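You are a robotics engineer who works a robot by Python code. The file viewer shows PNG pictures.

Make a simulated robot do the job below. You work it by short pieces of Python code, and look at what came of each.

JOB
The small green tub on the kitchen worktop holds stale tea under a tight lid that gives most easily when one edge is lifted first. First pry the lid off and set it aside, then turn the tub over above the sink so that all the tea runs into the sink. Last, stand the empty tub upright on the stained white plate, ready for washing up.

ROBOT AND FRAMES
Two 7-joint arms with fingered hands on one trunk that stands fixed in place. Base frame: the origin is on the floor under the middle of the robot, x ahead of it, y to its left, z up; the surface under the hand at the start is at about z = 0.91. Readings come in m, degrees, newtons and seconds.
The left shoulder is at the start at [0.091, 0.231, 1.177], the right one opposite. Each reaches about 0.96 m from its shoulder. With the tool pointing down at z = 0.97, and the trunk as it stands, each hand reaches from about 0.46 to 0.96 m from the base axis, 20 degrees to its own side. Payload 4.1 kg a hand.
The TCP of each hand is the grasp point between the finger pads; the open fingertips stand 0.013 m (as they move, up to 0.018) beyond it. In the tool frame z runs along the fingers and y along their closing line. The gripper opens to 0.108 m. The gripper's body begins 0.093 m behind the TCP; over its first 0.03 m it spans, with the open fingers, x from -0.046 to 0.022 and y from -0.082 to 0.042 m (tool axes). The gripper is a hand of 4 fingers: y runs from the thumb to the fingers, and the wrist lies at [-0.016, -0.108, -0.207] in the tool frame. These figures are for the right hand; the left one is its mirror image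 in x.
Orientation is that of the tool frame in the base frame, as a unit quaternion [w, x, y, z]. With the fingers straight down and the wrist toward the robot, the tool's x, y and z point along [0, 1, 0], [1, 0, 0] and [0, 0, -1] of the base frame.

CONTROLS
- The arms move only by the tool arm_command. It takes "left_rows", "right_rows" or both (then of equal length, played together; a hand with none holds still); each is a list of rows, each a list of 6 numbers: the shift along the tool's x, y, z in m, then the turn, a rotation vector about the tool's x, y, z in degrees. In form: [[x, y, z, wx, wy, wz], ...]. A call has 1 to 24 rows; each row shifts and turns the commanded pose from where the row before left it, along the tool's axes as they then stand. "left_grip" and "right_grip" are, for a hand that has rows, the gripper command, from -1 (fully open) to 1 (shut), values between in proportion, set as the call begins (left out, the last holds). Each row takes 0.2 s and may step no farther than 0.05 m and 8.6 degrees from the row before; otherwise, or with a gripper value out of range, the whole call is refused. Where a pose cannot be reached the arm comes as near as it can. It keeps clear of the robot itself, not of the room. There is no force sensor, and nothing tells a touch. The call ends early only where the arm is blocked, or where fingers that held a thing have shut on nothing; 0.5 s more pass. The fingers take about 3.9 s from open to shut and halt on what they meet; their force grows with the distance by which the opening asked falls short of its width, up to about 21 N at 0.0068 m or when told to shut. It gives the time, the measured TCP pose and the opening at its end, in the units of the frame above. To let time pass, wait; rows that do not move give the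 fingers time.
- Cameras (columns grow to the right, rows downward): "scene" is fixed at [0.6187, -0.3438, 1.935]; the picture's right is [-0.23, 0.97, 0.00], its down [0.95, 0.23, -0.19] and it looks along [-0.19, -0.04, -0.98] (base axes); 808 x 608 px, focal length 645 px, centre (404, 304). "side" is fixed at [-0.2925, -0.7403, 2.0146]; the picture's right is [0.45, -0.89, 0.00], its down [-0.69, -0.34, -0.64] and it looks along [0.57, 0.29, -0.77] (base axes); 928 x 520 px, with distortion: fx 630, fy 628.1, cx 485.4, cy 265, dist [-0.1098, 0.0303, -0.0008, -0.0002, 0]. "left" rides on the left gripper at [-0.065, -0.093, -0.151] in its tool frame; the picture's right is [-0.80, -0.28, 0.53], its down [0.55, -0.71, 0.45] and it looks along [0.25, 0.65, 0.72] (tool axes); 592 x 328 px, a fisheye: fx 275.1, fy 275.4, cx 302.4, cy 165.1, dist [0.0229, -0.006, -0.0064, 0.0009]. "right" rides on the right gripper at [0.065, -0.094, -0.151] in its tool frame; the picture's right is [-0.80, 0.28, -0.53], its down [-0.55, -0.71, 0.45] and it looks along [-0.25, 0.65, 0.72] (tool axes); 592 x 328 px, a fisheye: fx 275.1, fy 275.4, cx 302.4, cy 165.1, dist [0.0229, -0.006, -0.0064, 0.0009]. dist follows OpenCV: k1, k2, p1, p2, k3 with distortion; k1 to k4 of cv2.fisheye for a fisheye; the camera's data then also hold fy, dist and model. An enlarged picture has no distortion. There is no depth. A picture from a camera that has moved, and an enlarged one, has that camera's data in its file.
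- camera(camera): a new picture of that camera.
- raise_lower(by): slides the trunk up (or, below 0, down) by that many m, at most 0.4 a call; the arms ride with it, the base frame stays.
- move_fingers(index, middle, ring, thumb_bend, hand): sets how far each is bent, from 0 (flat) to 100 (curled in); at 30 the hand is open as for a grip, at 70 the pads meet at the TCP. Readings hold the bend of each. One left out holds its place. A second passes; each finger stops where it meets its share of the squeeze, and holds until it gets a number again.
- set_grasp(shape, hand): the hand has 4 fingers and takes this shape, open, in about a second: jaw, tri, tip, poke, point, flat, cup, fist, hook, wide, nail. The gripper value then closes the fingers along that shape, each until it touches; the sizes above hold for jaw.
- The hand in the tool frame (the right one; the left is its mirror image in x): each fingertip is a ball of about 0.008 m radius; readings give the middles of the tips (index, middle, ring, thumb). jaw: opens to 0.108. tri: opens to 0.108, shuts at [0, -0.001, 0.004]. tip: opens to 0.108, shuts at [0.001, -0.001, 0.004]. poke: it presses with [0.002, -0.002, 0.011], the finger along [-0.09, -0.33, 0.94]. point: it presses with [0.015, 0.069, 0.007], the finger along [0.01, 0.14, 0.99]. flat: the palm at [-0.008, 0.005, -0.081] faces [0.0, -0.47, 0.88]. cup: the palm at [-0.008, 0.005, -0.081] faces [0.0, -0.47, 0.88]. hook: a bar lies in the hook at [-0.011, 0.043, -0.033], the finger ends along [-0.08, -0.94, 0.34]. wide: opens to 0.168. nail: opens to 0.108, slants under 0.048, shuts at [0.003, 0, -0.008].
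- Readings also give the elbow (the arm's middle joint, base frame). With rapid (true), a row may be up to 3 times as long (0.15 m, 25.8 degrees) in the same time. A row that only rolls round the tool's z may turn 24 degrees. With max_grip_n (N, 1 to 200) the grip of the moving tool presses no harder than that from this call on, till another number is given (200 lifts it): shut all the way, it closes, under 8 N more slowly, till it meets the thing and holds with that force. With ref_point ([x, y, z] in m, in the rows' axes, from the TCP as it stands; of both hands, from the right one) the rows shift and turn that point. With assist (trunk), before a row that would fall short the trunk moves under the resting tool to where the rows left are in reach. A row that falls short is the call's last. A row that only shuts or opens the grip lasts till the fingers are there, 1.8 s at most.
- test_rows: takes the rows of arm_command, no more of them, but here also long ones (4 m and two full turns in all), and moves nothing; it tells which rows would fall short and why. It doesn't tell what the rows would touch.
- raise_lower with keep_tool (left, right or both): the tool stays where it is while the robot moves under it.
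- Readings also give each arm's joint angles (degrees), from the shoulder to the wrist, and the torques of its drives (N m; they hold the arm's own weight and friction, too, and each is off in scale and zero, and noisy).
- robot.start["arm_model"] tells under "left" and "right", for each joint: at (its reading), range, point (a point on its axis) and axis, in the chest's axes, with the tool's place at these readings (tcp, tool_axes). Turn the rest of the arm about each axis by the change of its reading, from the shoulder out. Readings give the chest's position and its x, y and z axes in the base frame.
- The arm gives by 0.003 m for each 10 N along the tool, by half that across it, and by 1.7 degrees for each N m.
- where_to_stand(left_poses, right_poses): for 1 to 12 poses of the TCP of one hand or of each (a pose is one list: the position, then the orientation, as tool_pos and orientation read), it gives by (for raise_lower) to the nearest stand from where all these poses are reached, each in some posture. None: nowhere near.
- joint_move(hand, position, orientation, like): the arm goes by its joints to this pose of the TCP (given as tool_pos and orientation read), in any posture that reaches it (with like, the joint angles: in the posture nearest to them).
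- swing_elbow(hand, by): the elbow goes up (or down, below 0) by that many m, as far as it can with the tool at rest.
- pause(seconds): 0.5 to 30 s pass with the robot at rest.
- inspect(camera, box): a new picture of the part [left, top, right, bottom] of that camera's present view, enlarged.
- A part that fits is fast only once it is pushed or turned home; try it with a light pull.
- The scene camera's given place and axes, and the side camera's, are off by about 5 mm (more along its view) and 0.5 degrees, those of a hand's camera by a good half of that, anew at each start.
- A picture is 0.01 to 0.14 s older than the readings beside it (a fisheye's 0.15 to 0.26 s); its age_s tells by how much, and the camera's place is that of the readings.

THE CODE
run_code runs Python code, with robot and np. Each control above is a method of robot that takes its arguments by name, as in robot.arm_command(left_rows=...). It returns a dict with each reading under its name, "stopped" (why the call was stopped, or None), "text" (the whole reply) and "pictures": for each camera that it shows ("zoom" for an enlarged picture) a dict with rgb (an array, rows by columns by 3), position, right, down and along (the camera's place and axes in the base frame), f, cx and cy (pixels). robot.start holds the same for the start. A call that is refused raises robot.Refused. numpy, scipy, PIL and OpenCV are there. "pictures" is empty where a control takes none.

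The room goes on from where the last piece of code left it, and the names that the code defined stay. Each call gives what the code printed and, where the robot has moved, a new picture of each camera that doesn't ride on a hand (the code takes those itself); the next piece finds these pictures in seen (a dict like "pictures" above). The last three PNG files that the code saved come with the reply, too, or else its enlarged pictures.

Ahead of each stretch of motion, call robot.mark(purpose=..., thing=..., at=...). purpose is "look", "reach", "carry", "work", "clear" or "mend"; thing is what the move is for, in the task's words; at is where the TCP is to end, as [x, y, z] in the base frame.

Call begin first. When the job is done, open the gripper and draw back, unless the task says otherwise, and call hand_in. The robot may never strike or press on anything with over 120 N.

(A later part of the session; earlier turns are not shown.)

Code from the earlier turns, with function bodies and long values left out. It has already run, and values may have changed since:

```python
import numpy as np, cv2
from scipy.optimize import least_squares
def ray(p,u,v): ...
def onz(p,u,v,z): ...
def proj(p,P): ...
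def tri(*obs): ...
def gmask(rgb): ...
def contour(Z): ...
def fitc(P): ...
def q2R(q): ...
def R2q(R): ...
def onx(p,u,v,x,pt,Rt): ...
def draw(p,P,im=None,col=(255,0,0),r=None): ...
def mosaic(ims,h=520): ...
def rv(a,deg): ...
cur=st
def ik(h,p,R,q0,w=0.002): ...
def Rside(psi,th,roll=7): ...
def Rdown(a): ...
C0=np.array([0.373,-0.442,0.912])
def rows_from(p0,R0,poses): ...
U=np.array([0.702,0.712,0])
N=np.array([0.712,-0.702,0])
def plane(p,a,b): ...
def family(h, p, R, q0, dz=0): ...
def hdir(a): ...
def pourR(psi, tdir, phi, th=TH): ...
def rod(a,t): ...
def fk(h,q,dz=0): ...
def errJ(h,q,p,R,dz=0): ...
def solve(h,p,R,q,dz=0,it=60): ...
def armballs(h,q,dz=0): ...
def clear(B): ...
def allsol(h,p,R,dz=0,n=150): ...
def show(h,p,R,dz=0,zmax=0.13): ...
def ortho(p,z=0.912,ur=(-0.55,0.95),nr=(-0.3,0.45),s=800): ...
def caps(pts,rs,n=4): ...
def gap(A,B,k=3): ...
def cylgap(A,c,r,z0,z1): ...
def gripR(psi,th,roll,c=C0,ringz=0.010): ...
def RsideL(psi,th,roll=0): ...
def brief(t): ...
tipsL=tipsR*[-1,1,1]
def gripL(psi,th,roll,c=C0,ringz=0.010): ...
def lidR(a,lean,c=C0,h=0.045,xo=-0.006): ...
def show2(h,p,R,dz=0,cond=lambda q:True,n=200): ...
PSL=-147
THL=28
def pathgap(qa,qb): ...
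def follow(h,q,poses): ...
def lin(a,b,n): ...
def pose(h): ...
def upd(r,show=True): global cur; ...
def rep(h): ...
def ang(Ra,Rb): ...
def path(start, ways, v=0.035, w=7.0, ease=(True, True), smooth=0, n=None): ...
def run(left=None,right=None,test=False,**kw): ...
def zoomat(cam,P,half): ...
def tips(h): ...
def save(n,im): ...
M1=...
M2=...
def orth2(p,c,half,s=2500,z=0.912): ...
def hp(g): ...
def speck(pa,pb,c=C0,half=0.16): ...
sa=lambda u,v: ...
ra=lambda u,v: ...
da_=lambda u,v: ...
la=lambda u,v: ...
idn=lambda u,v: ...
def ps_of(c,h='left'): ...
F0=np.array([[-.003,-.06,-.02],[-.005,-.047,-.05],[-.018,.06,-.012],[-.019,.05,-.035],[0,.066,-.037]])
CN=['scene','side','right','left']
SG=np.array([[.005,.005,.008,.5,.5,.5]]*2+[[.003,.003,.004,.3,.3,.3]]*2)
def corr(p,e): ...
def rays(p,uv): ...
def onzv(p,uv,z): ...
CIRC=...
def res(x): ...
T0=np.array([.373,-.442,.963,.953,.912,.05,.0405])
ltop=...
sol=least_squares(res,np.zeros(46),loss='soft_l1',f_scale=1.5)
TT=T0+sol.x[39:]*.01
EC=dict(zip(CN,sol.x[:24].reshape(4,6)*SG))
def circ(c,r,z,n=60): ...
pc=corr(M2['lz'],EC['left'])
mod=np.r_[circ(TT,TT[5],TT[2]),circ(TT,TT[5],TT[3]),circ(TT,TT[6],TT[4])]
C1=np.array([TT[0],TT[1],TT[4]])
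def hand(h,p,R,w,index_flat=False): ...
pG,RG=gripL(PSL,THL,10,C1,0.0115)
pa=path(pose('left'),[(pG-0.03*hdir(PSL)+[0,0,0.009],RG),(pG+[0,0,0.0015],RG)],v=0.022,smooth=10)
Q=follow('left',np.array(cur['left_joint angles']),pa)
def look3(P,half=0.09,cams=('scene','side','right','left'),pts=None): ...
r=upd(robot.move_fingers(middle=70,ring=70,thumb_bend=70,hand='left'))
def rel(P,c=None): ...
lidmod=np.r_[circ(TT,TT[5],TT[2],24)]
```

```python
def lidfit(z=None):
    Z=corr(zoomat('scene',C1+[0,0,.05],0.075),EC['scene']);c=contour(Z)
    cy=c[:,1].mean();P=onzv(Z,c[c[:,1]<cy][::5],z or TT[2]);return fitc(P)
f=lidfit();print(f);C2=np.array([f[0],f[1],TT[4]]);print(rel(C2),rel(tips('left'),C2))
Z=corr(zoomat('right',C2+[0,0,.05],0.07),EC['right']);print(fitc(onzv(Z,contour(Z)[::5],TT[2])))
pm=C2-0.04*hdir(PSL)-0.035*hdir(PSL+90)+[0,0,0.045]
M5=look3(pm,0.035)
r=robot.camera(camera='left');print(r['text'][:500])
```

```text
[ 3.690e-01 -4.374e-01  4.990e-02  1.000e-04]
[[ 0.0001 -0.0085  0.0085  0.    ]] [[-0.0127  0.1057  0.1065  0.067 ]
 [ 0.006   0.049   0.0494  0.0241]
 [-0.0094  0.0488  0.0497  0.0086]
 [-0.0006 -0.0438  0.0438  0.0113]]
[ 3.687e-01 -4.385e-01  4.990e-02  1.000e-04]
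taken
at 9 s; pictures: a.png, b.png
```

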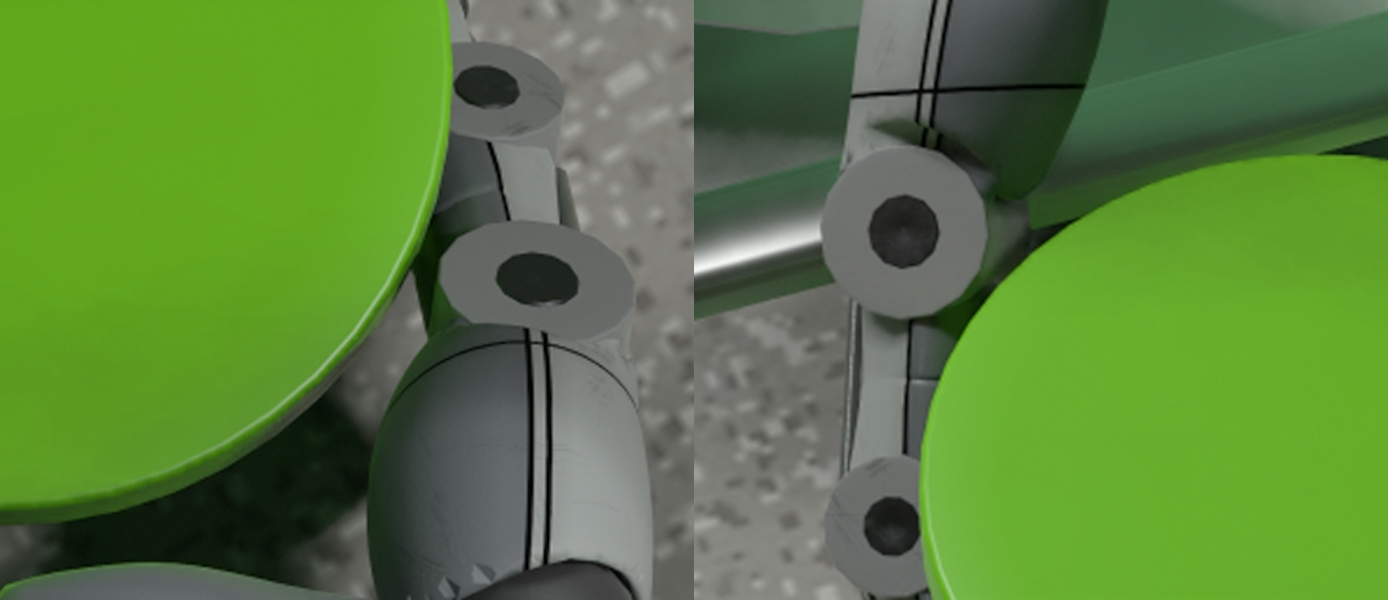

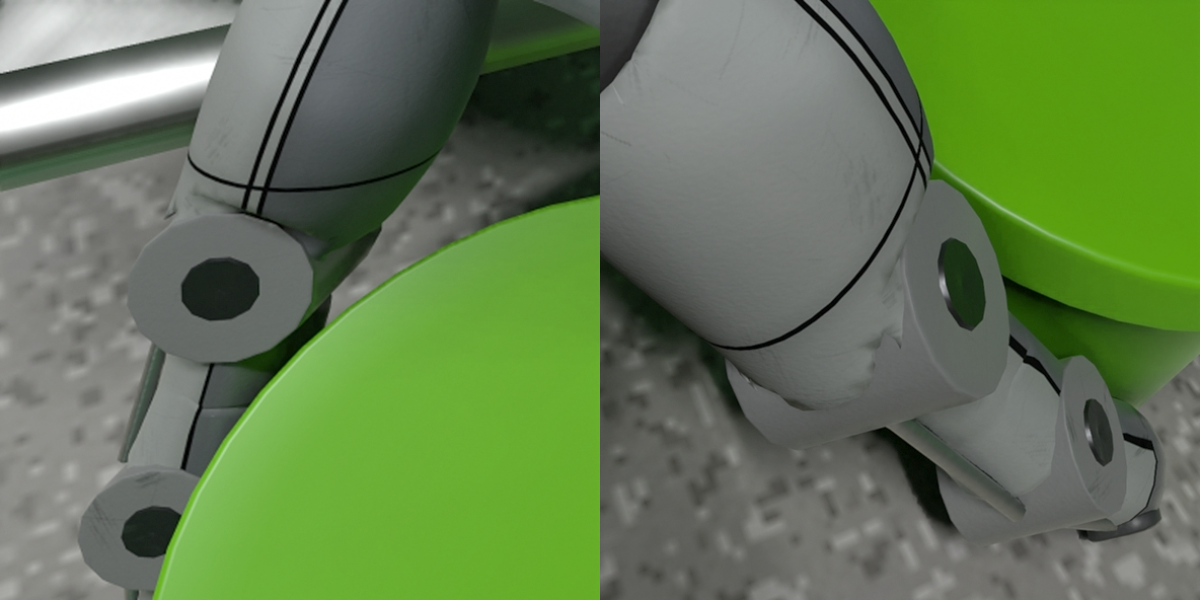

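```python
C2=np.array([0.3689,-0.438,TT[4]])
def leftnow():
    p,R=pose('left');t=np.array(cur['left_fingertips'])
    H=hand('left',p,R,(t[1,1]+t[2,1])/2,True);H['thumb']=hand('left',p,R,-t[3,1]+0.004,True)['thumb']
    for k in ('middle','ring'):H[k][:,:3]+=0.003*R[:,2]
    return H
def lidR(a,lean,tilt,c,h,xo=-0.007):
    R0=Rdown(a);R=rv(np.cross(R0[:,1],[0,0,1]),-tilt)@rv(R0[:,1],lean)@R0
    return c+[0,0,h]-R@np.array([xo,0,0.003]),R
HL=leftnow();tr=np.array(cur['right_fingertips'])
for da in [14,20,26]:
  for xo in [-0.004,-0.008]:
    pg,Rg=lidR(PSL+90-da,12,2.5,C2,0.046,xo)
    print(da,xo,(pg+tr@Rg.T)[:,2].round(4),gap(HL,hand('right',pg,Rg,.060),3))
pg,Rg=lidR(PSL+90-21,12,2.5,C2,0.046,-0.006)
hov=(pg+[0,0,0.035],Rg)
pa=path(pose('right'),[(pg+[0,0,0.08]+0.015*hdir(PSL),Rg),hov],v=0.035,w=7.5,smooth=40)
print(len(pa),[gap(HL,hand('right',p,R,.061),1)[0][0] for p,R in pa])
Q=follow('right',np.array(cur['right_joint angles']),pa);print(Q[-1].round(),fk('right',Q[-1])[2][[3,5]].round(3),gap(HL,{'arm':armballs('right',Q[-1])},1))
print(brief(run(right=pa+[(pg,Rg)],test=True)))
```

```text
14 -0.004 [0.9533 0.9493 0.9496 0.9575] [(0.004, 'middle', 'index'), (0.01, 'thumb', 'thumb'), (0.011, 'middle', 'middle')]
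14 -0.008 [0.9541 0.9501 0.9504 0.9584] [(0.002, 'middle', 'index'), (0.009, 'middle', 'middle'), (0.009, 'thumb', 'thumb')]
20 -0.004 [0.9533 0.9493 0.9496 0.9575] [(0.006, 'thumb', 'thumb'), (0.008, 'middle', 'index'), (0.014, 'middle', 'middle')]
20 -0.008 [0.9541 0.9501 0.9504 0.9584] [(0.004, 'thumb', 'thumb'), (0.006, 'middle', 'index'), (0.013, 'middle', 'middle')]
26 -0.004 [0.9533 0.9493 0.9496 0.9575] [(0.002, 'thumb', 'thumb'), (0.011, 'middle', 'index'), (0.018, 'middle', 'middle')]
26 -0.008 [0.9541 0.9501 0.9504 0.9584] [(0.001, 'thumb', 'thumb'), (0.01, 'middle', 'index'), (0.016, 'middle', 'middle')]
14 [0.18, 0.17, 0.155, 0.141, 0.126, 0.112, 0.099, 0.086, 0.075, 0.066, 0.061, 0.05, 0.035, 0.029]
[  -4.  101.   15.  138. -109.  101.  -52.] [[ 0.096 -0.615  1.231]
 [ 0.296 -0.352  1.197]] [(0.116, 'cam', 'arm')]
OK
at 9 s; pictures: scene, side
```

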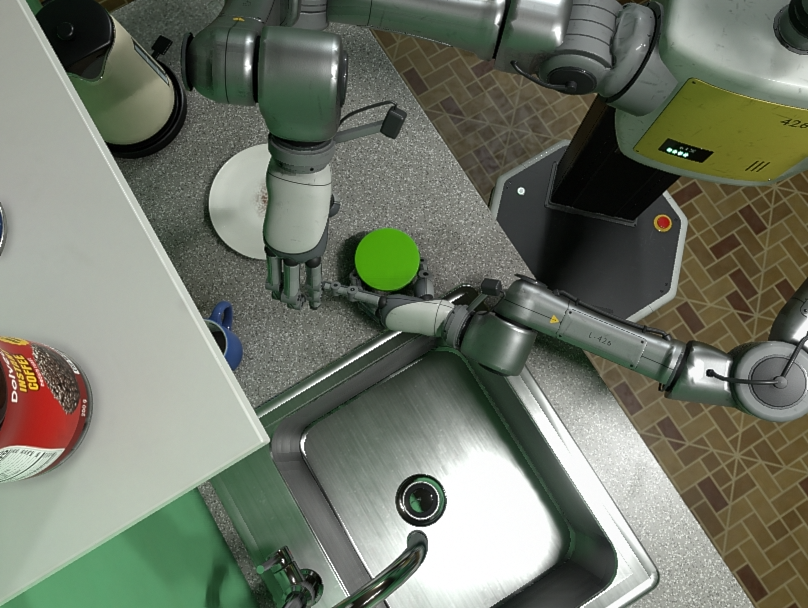

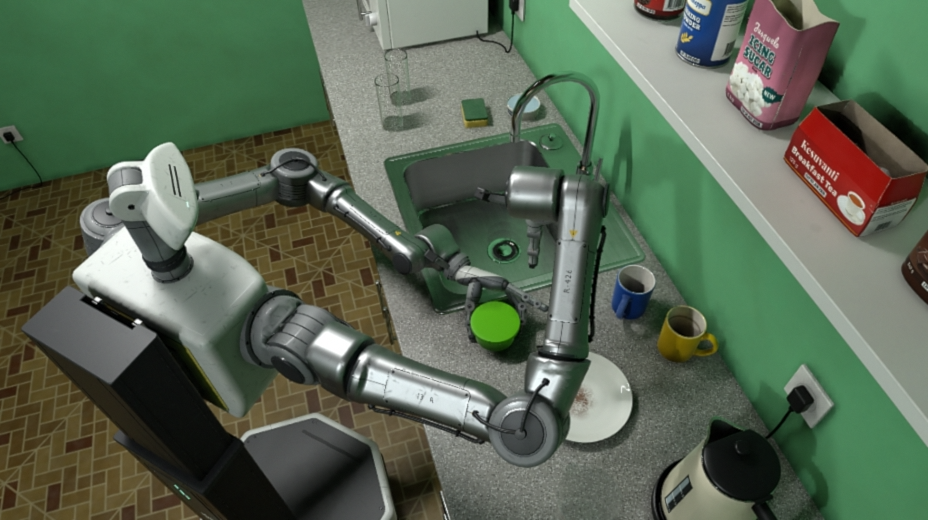

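```python
PZ={c:corr(zoomat(c,np.array([0.31,-0.655,0.92]),0.115),EC[c]) for c in ('scene','side','left')}
pg,Rg=lidR(PSL+90-19,12,2.5,C2,0.0465,-0.006)
hov=(pg+[0,0,0.028],Rg)
pa=path(pose('right'),[(pg+[0,0,0.08]+0.015*hdir(PSL),Rg),hov],v=0.035,w=7.5,smooth=40)
robot.mark(purpose='reach',thing='lid',at=list(map(float,pg)))
r=run(right=pa,right_grip=-1);rep('right');rep('left');print(hov[0],ang(pose('right')[1],Rg));print(cur['left_fingertips'])
print(rel(tips('right'),C2),rel(tips('left'),C2))
lidmod=circ(C2,TT[5],TT[2],24)
M6=look3(C2+[0,0,.05],pts=np.r_[tips('right'),lidmod])
```

```text
right t 12.2 [0.3729, -0.4363, 0.9856] gap 0.108 bend [30.0, 30.0, 30.0, 30.0] 
  q [ -26.1  106.1   32.3  138.4 -109.2   93.8  -50.6] elbow [0.0876, -0.6044, 1.2645] clr 0.223 chest [0.0029, -0.0028, 1.1518] 
  tq [7.38, 10.58, 8.79, -2.15, 0.16, 0.18, -0.05]
left t 12.2 [0.3721, -0.4451, 0.9374] gap 0.1433 bend [2.0, 45.0, 49.0, 37.0] 
  q [ 81.8  -2.4 -84.1  83.2  95.6  -6.1  45.7] elbow [0.4424, 0.0973, 1.0804] clr 0.036 chest [0.0029, -0.0028, 1.1518] 
  tq [18.0, 1.9, 8.33, 1.84, -0.55, 0.45, -0.39]
[ 0.37403348 -0.43690808  0.9869885 ] 0.29860611172591317
[[-0.0117, 0.1005, -0.0221], [0.0081, 0.039, 0.0082], [0.0274, 0.0354, 0.0032], [0.0063, -0.0542, 0.0015]]
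[[ 0.0062  0.0617  0.062   0.0728]
 [ 0.0244  0.0558  0.0609  0.0688]
 [ 0.042   0.0498  0.0652  0.0691]
 [-0.0182 -0.0588  0.0615  0.0765]] [[-0.013   0.1028  0.1036  0.0676]
 [ 0.0046  0.0481  0.0483  0.0253]
 [-0.0089  0.0472  0.048   0.0102]
 [-0.0003 -0.0445  0.0445  0.0131]]
at 12 s; pictures: scene, side, a.png, b.png
```

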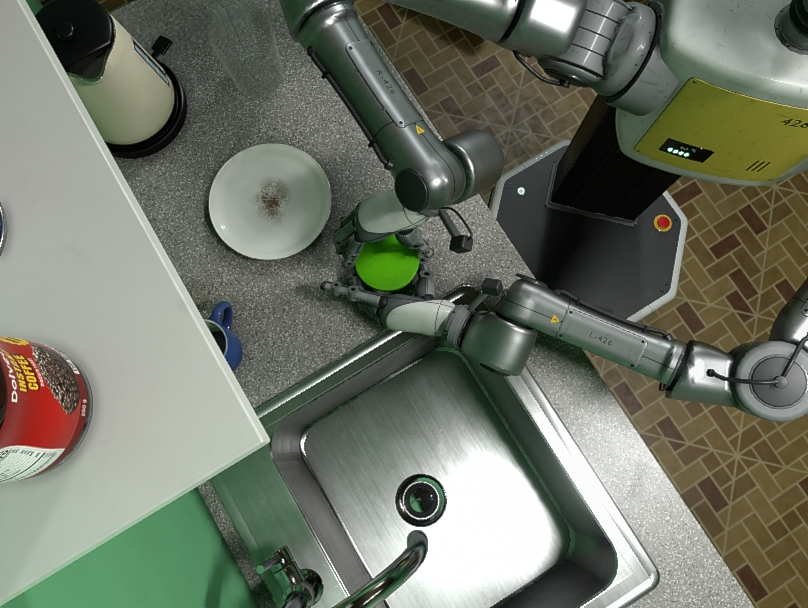

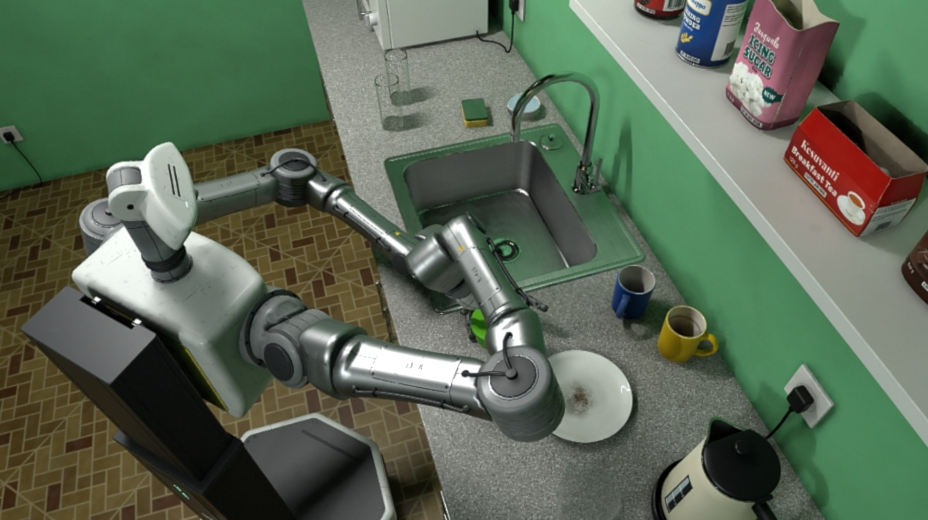

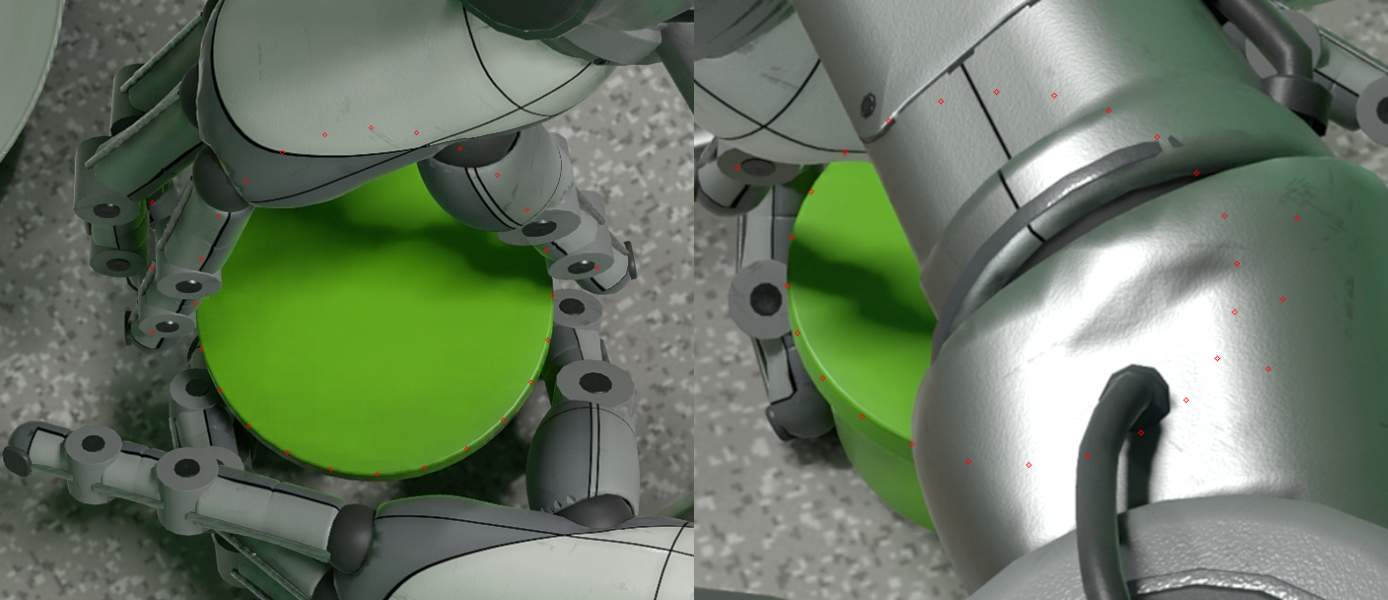

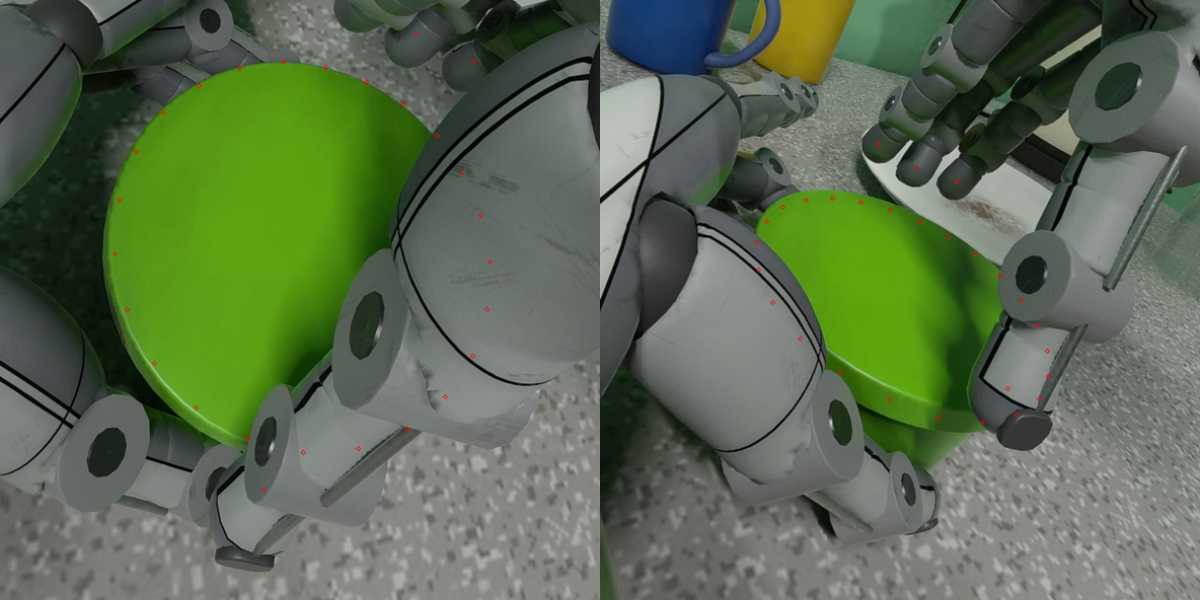

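```python
J1=corr(robot.inspect(camera='scene',box=[170,0,330,120])['pictures']['zoom'],EC['scene'])
J2=corr(robot.inspect(camera='side',box=[500,420,680,520])['pictures']['zoom'],EC['side'])
J3=corr(robot.camera(camera='left')['pictures']['left'],EC['left'])
PZ['scene']=corr(zoomat('scene',np.array([0.31,-0.655,0.92]),0.115),EC['scene'])
save('a',mosaic([J1['rgb'],J2['rgb']],518));save('b',cv2.resize(J3['rgb'],None,fx=2,fy=2,interpolation=cv2.INTER_CUBIC));save('c',mosaic([PZ['scene']['rgb'],PZ['left']['rgb']],608))
```

```text
at 12 s; pictures: a.png, b.png, c.png
```

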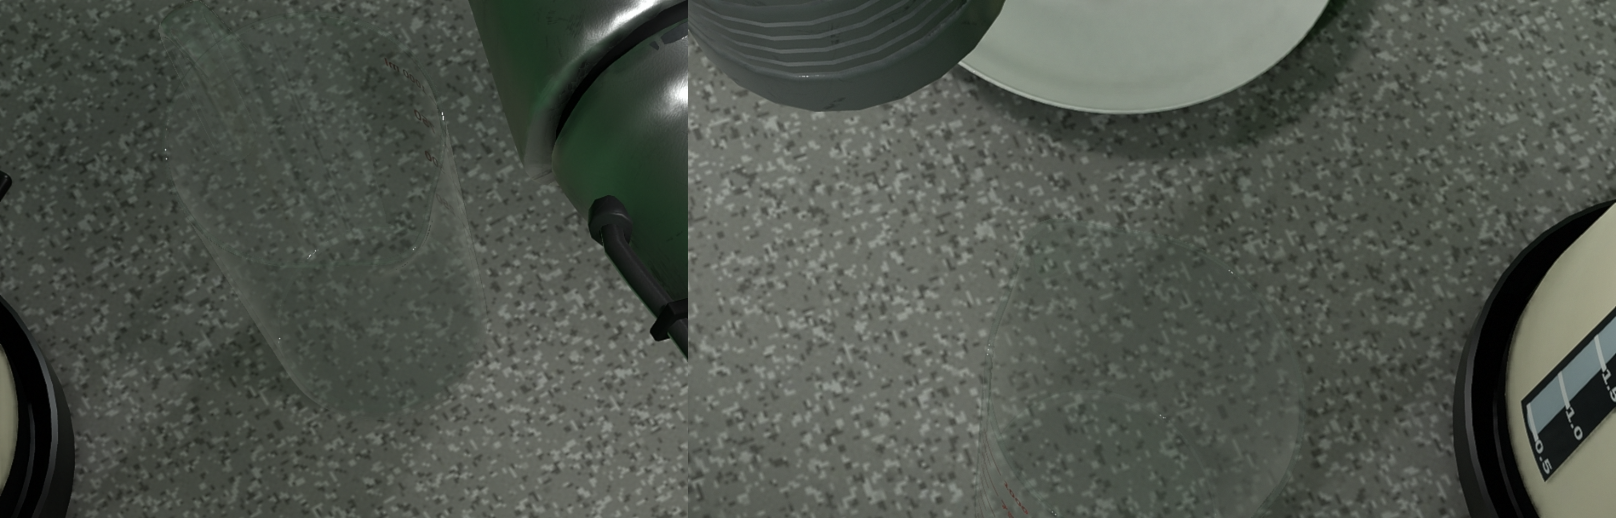

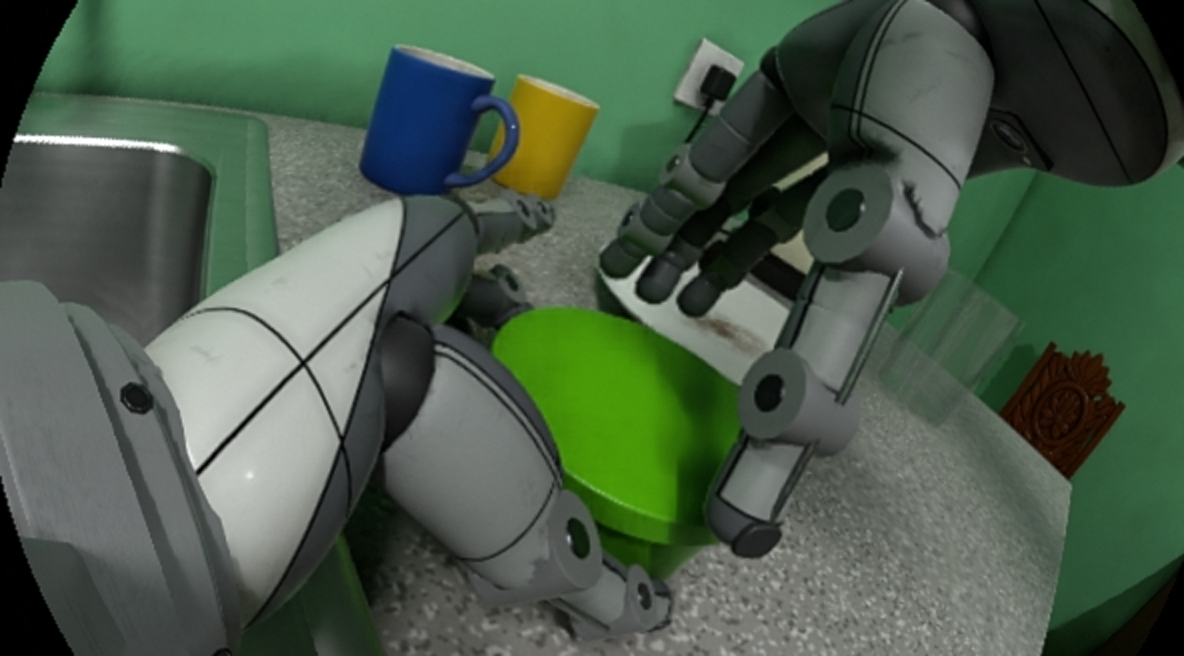

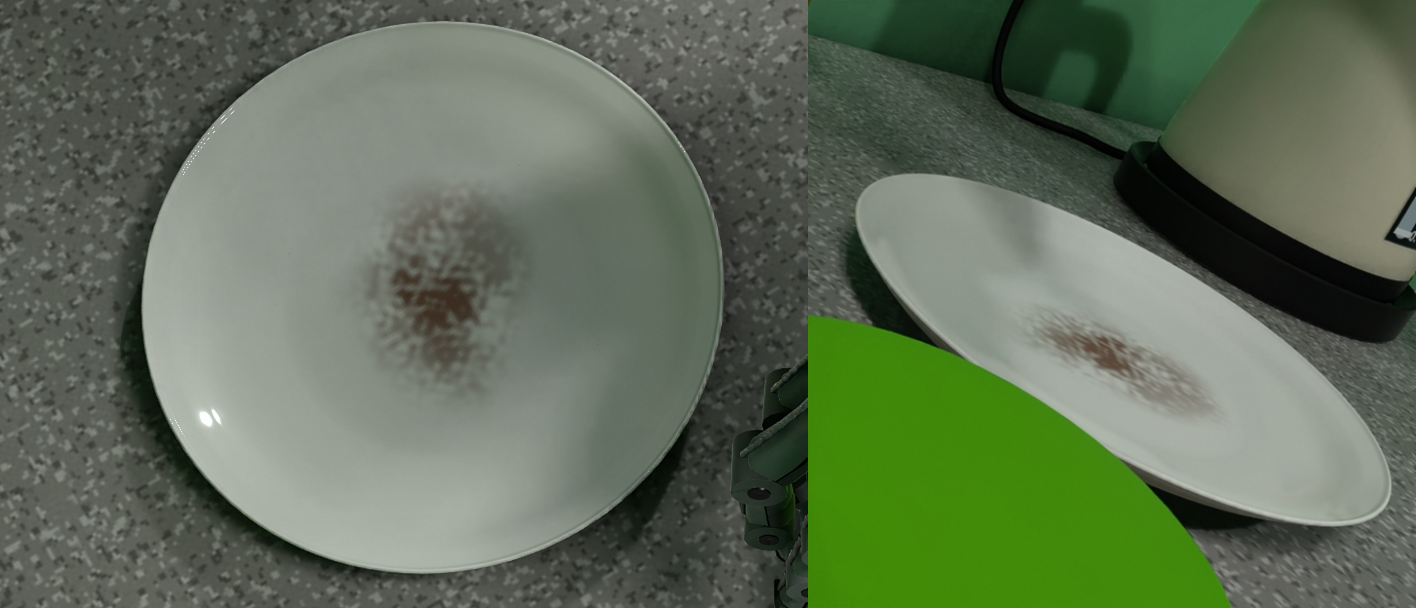

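```python
k=608/518
print('jug base',onz(J1,380*k,325*k,TT[4]).round(3),'top',tri((J1,305*k,150*k),(J3,988/2,295/2)))
rimS=[(142,300),(165,205),(235,100),(330,42),(445,21),(570,52),(675,135),(723,285),(690,425),(590,525),(420,574),(270,535),(175,428)]
rimL=[(u-808,v) for u,v in [(856,208),(875,180),(920,173),(1030,195),(1150,248),(1270,326),(1360,412),(1391,485),(1365,520),(1290,525),(1180,496),(920,315),(872,250)]]
for z in [0.92,0.925,0.93,0.935]: print(z,fitc(onzv(PZ['scene'],rimS,z)),fitc(onzv(PZ['left'],rimL,z)))
print('stain',tri((PZ['scene'],445,305),(PZ['left'],1108-808,355)))
p0,R0=pose('right')
tgt=(p0+[0,0,-0.0258],R0)
r=run(right=path((p0,R0),[tgt],v=0.010));rep('right');print(rel(tips('right'),C2),cur['left_tool_pos'],cur['left_joint torques'])
if not r['stopped'] and abs(pose('right')[0][2]-tgt[0][2])<0.003:
    r=upd(robot.arm_command(right_rows=[[0]*6],right_grip=1));rep('right');print(rel(tips('right'),C2),cur['right_fingertips'],cur['left_tool_pos'],cur['left_joint torques'])
M7=look3(C2+[0,0,.045],0.08,cams=('scene','right','left'),pts=np.r_[tips('right'),lidmod])
```

```text
jug base [ 0.09  -0.738  0.908] top (array([ 0.08800013, -0.73627228,  1.02727161]), [np.float64(0.003469093104187313), np.float64(0.0034690931041874225)])
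0.92 [ 0.308  -0.652   0.1007  0.0007] [ 0.3007 -0.6774  0.111   0.0025]
0.925 [ 0.3095 -0.6505  0.1002  0.0007] [ 0.3044 -0.6627  0.1067  0.0024]
0.93 [ 0.311  -0.6489  0.0997  0.0007] [ 0.3082 -0.648   0.1025  0.0023]
0.935 [ 0.3126 -0.6474  0.0992  0.0007] [ 0.3119 -0.6332  0.0982  0.0022]
stain (array([ 0.30833425, -0.64809665,  0.9155645 ]), [np.float64(0.001550582895407818), np.float64(0.0015505828954079889)])
right t 14.5 [0.3729, -0.4352, 0.9609] gap 0.108 bend [30.0, 30.0, 30.0, 30.0] 
  q [ -28.3  110.2   27.8  139.  -111.9   88.1  -45.7] elbow [0.1022, -0.5936, 1.2824] clr 0.203 chest [0.003, -0.0028, 1.1518] 
  tq [7.15, 10.31, 8.84, -1.69, 0.24, 0.25, 0.0]
[[ 0.0056  0.0607  0.061   0.0481]
 [ 0.0238  0.0549  0.0598  0.0441]
 [ 0.0414  0.0489  0.0641  0.0444]
 [-0.0188 -0.0597  0.0626  0.0518]] [0.3721, -0.445, 0.9374] [18.48, 2.58, 8.32, 1.61, -0.64, 0.38, -0.32]
right t 15.8 [0.3728, -0.4355, 0.9607] gap 0.0979 bend [35.0, 34.0, 37.0, 34.0] 
  q [ -28.2  109.7   27.8  138.9 -111.9   88.2  -46.1] elbow [0.0991, -0.6013, 1.2812] clr 0.203 chest [0.0031, -0.0028, 1.1518] 
  tq [6.27, 11.17, 7.54, -1.49, -0.01, 0.3, 0.04]
[[ 0.0046  0.0561  0.0563  0.0472]
 [ 0.0227  0.0512  0.056   0.0437]
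 [ 0.0375  0.0399  0.0547  0.0433]
 [-0.0177 -0.0525  0.0554  0.0506]] [[0.0089, 0.0562, 0.0047], [-0.0102, 0.0576, 0.0042], [-0.0276, 0.0518, 0.0011], [-0.0056, -0.0538, 0.003]] [0.3721, -0.445, 0.9374] [17.88, 2.19, 8.78, 2.11, -0.59, 0.38, -0.31]
at 16 s; pictures: scene, side, a.png, b.png
```

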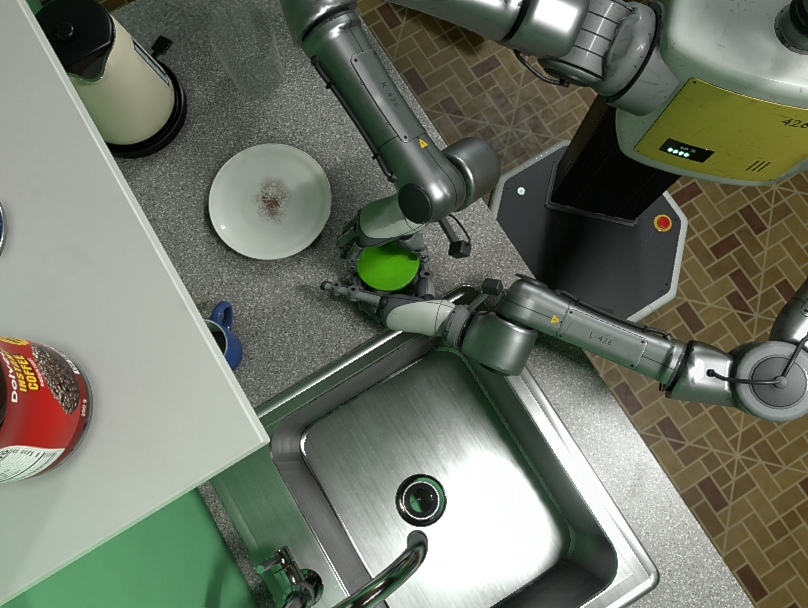

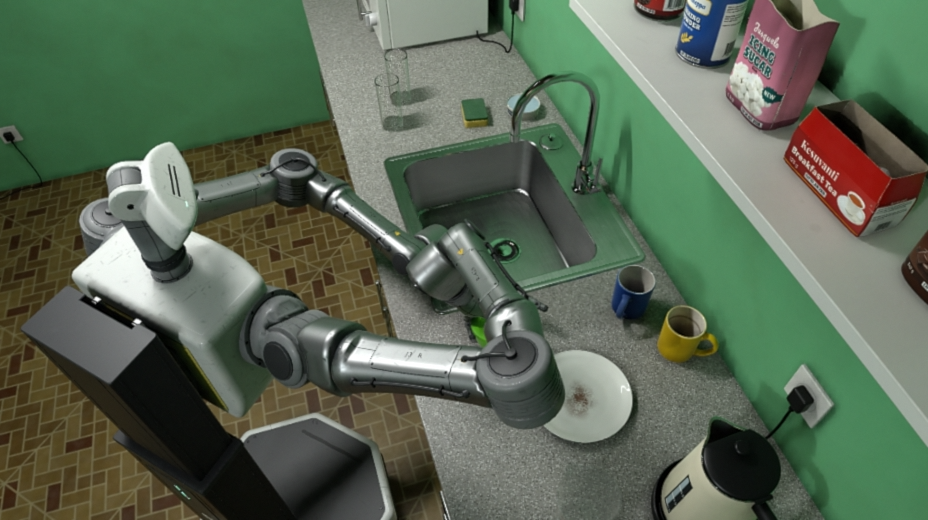

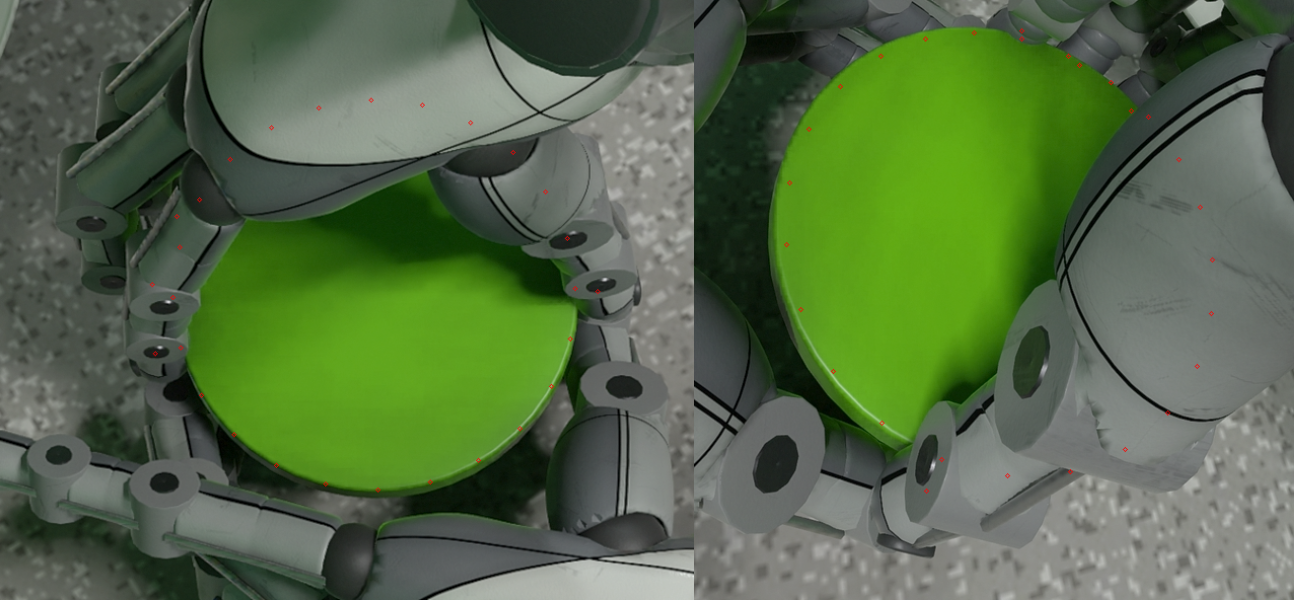

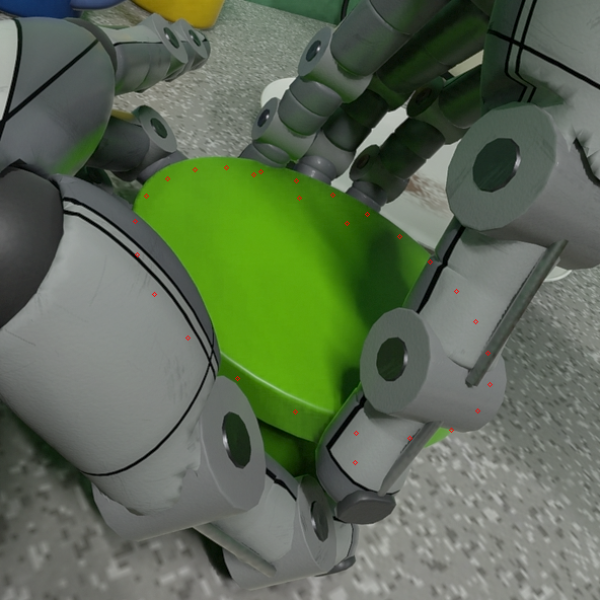

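```python
p0,R0=pose('right');GRASP=(p0,R0)
tp=tips('right');dy=tp[:3].mean(0)-tp[3];dy[2]=0;dy/=np.linalg.norm(dy)
piv=C2+[0,0,0.049]-0.048*dy;axp=np.cross(dy,[0,0,1])
def pry(a,up=0.0):
    Q=rv(axp,a);return piv+Q@(p0-piv)+[0,0,up],Q@R0
pa=[pry(a,a*0.0002) for a in np.linspace(0,10,9)[1:]]
print(brief(run(right=pa,test=True)),gap(leftnow(),hand('right',*pa[-1],.056)))
robot.mark(purpose='work',thing='lid',at=list(map(float,pa[-1][0])))
r=run(right=pa);rep('right');rep('left');print(ang(pose('right')[1],R0),pa[-1][0]);print(rel(tips('right'),C2),rel(tips('left'),C2))
M8=look3(C2+[0,0,.045],0.08,cams=('scene','side','right','left'),pts=np.r_[tips('right'),lidmod])
```

```text
OK [(0.007, 'thumb', 'thumb'), (0.022, 'middle', 'index'), (0.028, 'index', 'index')]
right t 17.9 [0.373, -0.4351, 0.9721] gap 0.0971 bend [35.0, 34.0, 37.0, 34.0] 
  q [ -34.7  124.1   30.   142.4 -114.9   88.6  -32.4] elbow [0.1514, -0.5569, 1.3462] clr 0.193 chest [0.0024, -0.0027, 1.1513] 
  tq [8.39, 7.95, 7.82, -2.18, 0.08, 0.64, 0.01]
left t 17.9 [0.372, -0.4452, 0.9374] gap 0.1425 bend [2.0, 45.0, 49.0, 37.0] 
  q [ 81.9  -2.5 -84.   83.2  95.6  -6.   45.7] elbow [0.4404, 0.0947, 1.0796] clr 0.036 chest [0.0024, -0.0027, 1.1513] 
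  tq [18.4, 2.62, 8.35, 1.96, -0.65, 0.47, -0.13]
9.861713043211687 [ 0.37253433 -0.43423479  0.97069793]
[[ 0.004   0.056   0.0561  0.0683]
 [ 0.0222  0.0505  0.0551  0.0656]
 [ 0.037   0.0413  0.0555  0.0654]
 [-0.0176 -0.0517  0.0546  0.0528]] [[-0.0127  0.1028  0.1036  0.0677]
 [ 0.0048  0.0481  0.0483  0.0254]
 [-0.0087  0.0472  0.048   0.0103]
 [-0.     -0.0443  0.0443  0.0127]]
at 18 s; pictures: scene, side, a.png, b.png
```

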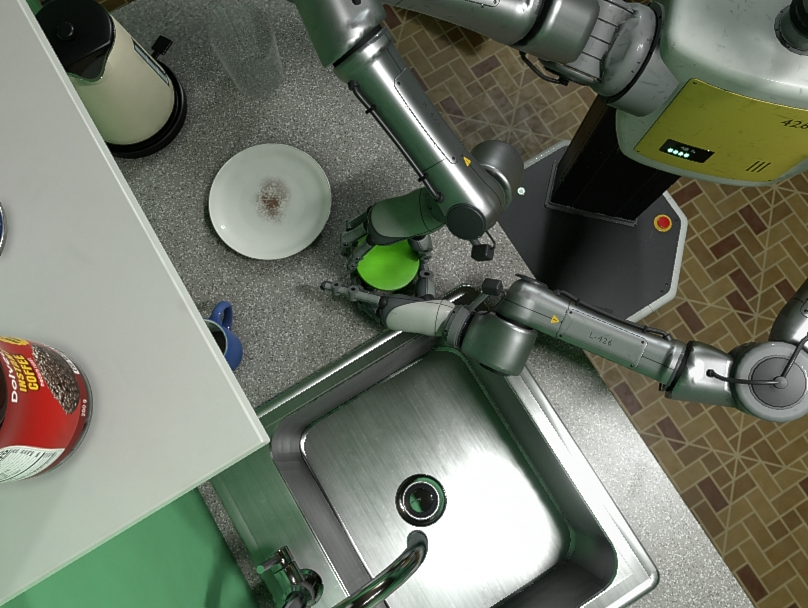

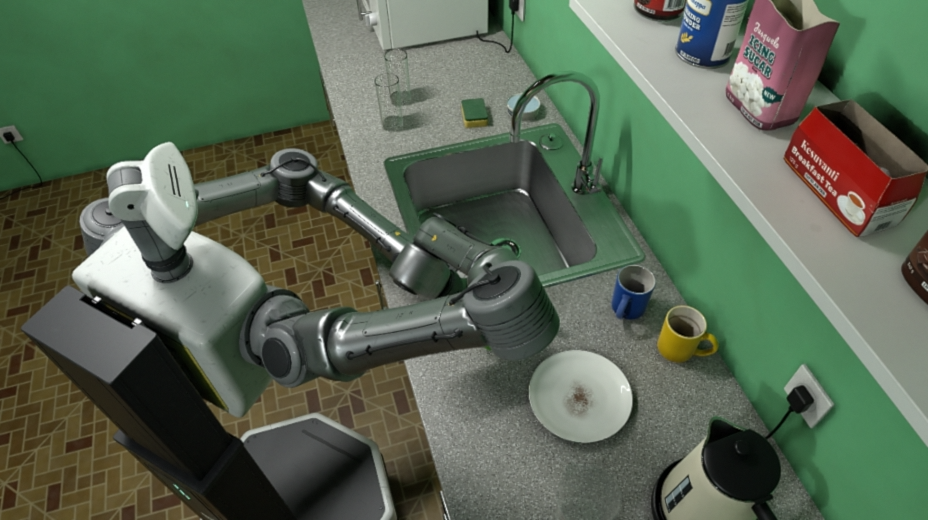

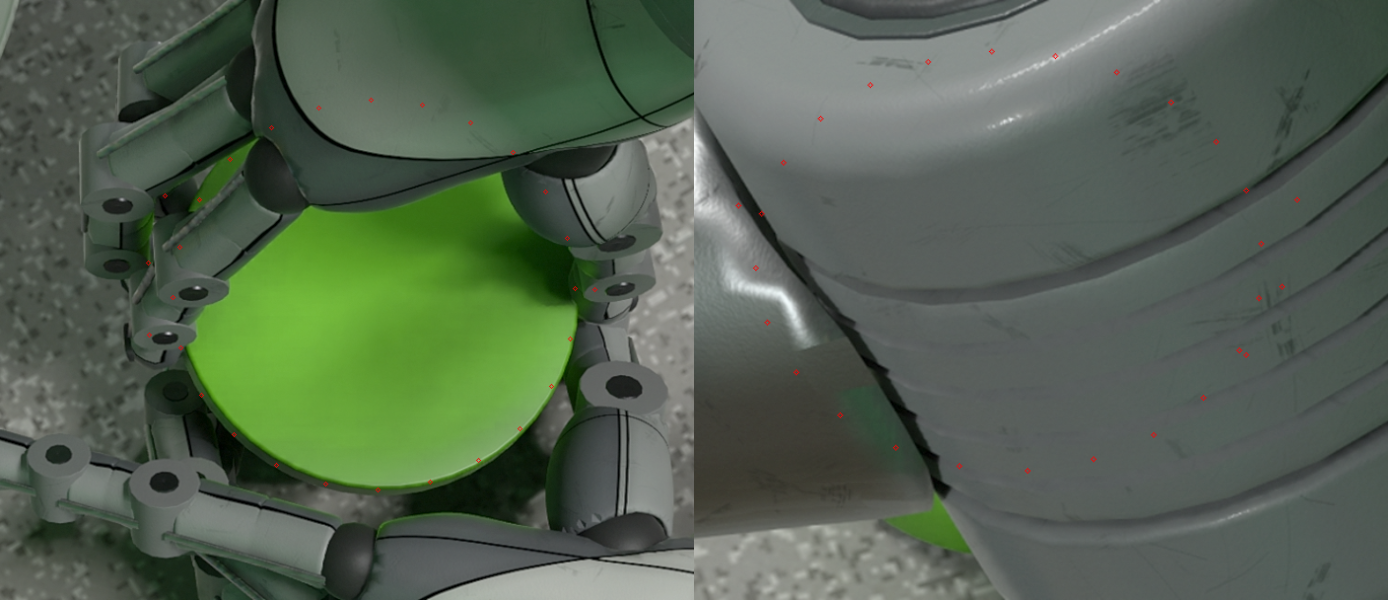

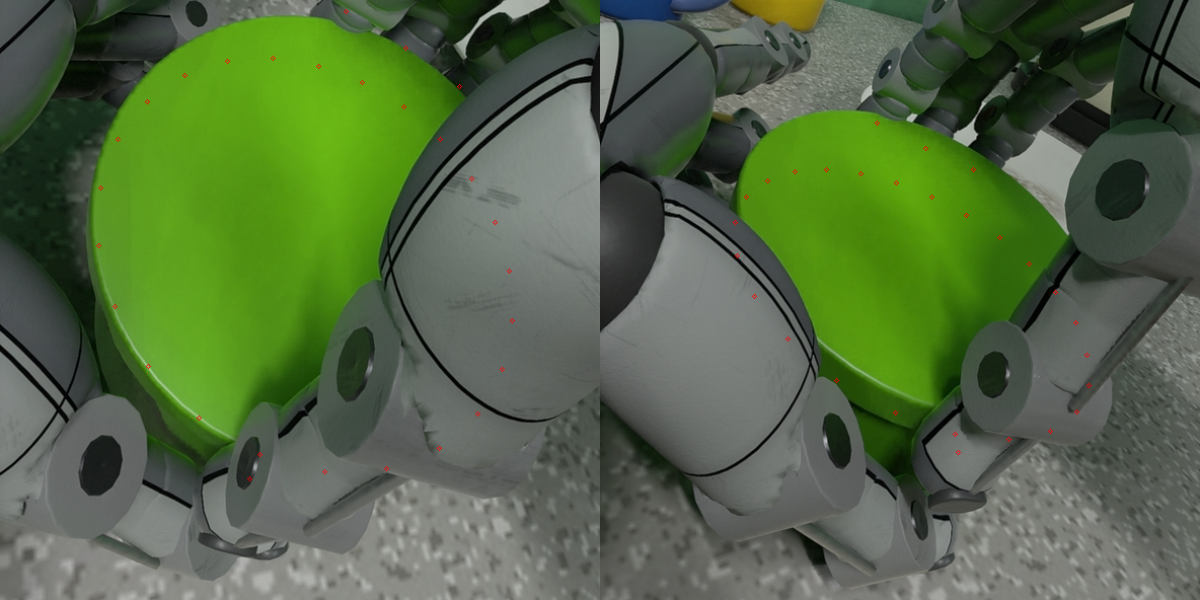

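```python
tubmod=np.r_[circ(C2,0.039,TT[4],36),circ(C2,0.0455,TT[2]-0.002,36)]
Za=corr(zoomat('right',C2-0.04*hdir(PSL)+[0,0,0.04],0.05),EC['right']);Zb=corr(zoomat('side',C2+[0,0,0.02],0.07),EC['side']);Zc=corr(zoomat('scene',C2-0.045*hdir(PSL)+[0,0,0.045],0.04),EC['scene'])
g=lambda im:((im/255)**0.55*255).astype(np.uint8)
save('a',mosaic([draw(Za,tubmod,g(Za['rgb'])),draw(Zc,tubmod,g(Zc['rgb']))],600));save('b',draw(Zb,tubmod,g(Zb['rgb'])))
```

```text
at 18 s; pictures: a.png, b.png
```

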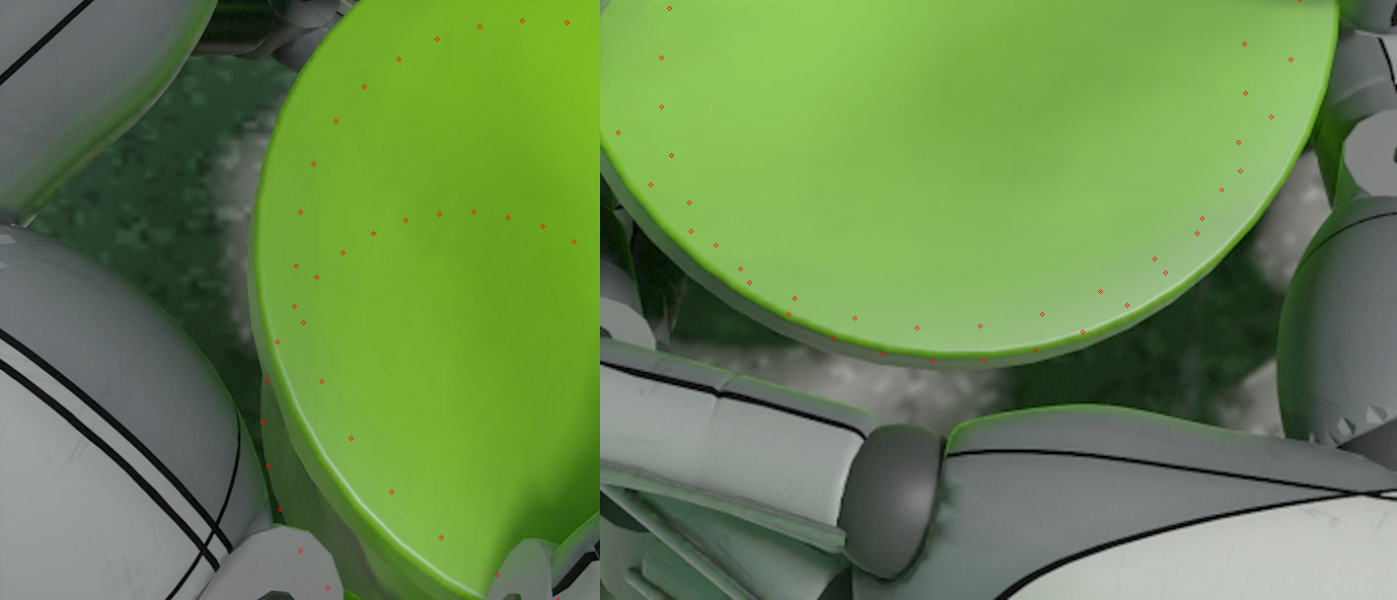

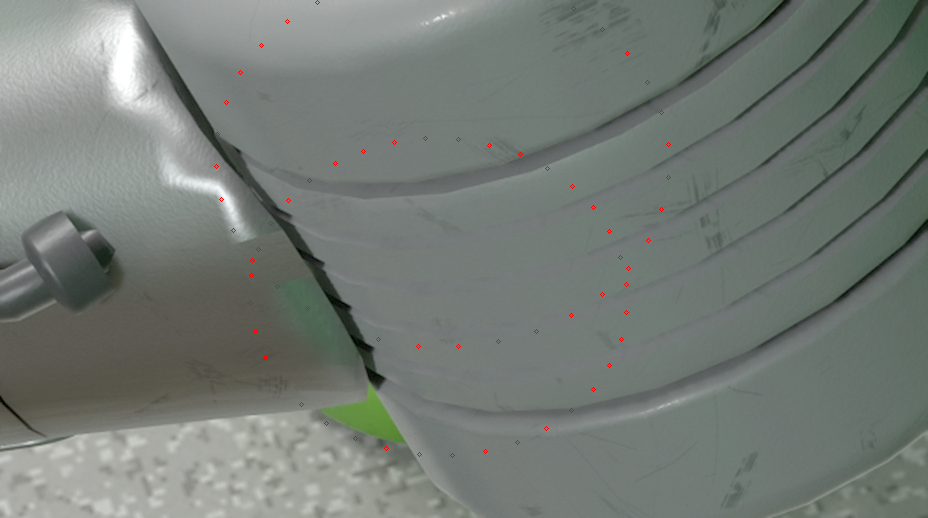

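```python
LIDSPOT=np.array([*(C0+0.005*U+0.105*N)[:2],TT[4]])
lid_t=R0.T@(C2+[0,0,0.0484]-p0);lid_n=R0.T@np.array([0,0,1.])
Rset=rv([0,0,1],8)@rv(axp,3.3)@R0
pset=LIDSPOT-Rset@lid_t;tz=(np.array(cur['right_fingertips'])@Rset.T)[:,2];pset[2]=TT[4]+0.0088-tz.min();print(pset,tz)
p1,R1=pose('right')
w1=(p1+[0,0,0.014]+0.002*hdir(PSL),R1)
pa=[(p1+[0,0,0.003],R1),(p1+[0,0,0.007],R1),w1]+path(w1,[(p1+[0,0,0.075]+0.012*hdir(PSL),rv(axp,5)@R0),(np.r_[pset[:2],p1[2]+0.075],Rset)],v=0.025,smooth=12)
HL=leftnow()
def lidballs(p,R):
    c=circ([0,0],0.046,0,24)@R0+lid_t;return np.c_[p+c@R.T,np.full(24,0.004)]
print([gap(HL,{**hand('right',p,R,.056),'lid':lidballs(p,R)},1)[0][0] for p,R in pa]);t=brief(run(right=pa+[(pset,Rset)],test=True));print(t)
if t=='OK':
    robot.mark(purpose='carry',thing='lid',at=list(map(float,pset)))
    r=run(right=pa);rep('right');rep('left')
    M9=look3(C2+[0,0,.035],0.08,cams=('scene','side','right','left'),pts=np.r_[tips('left'),tubmod])
```

```text
[ 0.45470703 -0.50891813  0.9219869 ] [-0.00193516 -0.00472253 -0.0045072  -0.00487634]
[0.005, 0.007, 0.008, 0.01, 0.021, 0.041, 0.047, 0.043, 0.042, 0.042, 0.041, 0.041]
OK
right t 20.8 [0.4557, -0.5095, 1.0472] gap 0.0975 bend [35.0, 34.0, 38.0, 34.0] 
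  q [ -18.   101.5   32.8  120.  -111.5   91.4  -80.2] elbow [0.0835, -0.6128, 1.2368] clr 0.214 chest [0.0022, -0.0032, 1.1512] 
  tq [8.11, 12.92, 11.13, -2.0, -0.05, -0.05, -0.12]
left t 20.8 [0.372, -0.4453, 0.9373] gap 0.1425 bend [2.0, 45.0, 49.0, 37.0] 
  q [ 81.9  -2.4 -84.1  83.3  95.6  -6.   45.8] elbow [0.4403, 0.0961, 1.0792] clr 0.036 chest [0.0022, -0.0032, 1.1512] 
  tq [18.0, 2.2, 9.14, 1.93, -0.63, 0.34, -0.31]
at 21 s; pictures: scene, side, a.png, b.png
```

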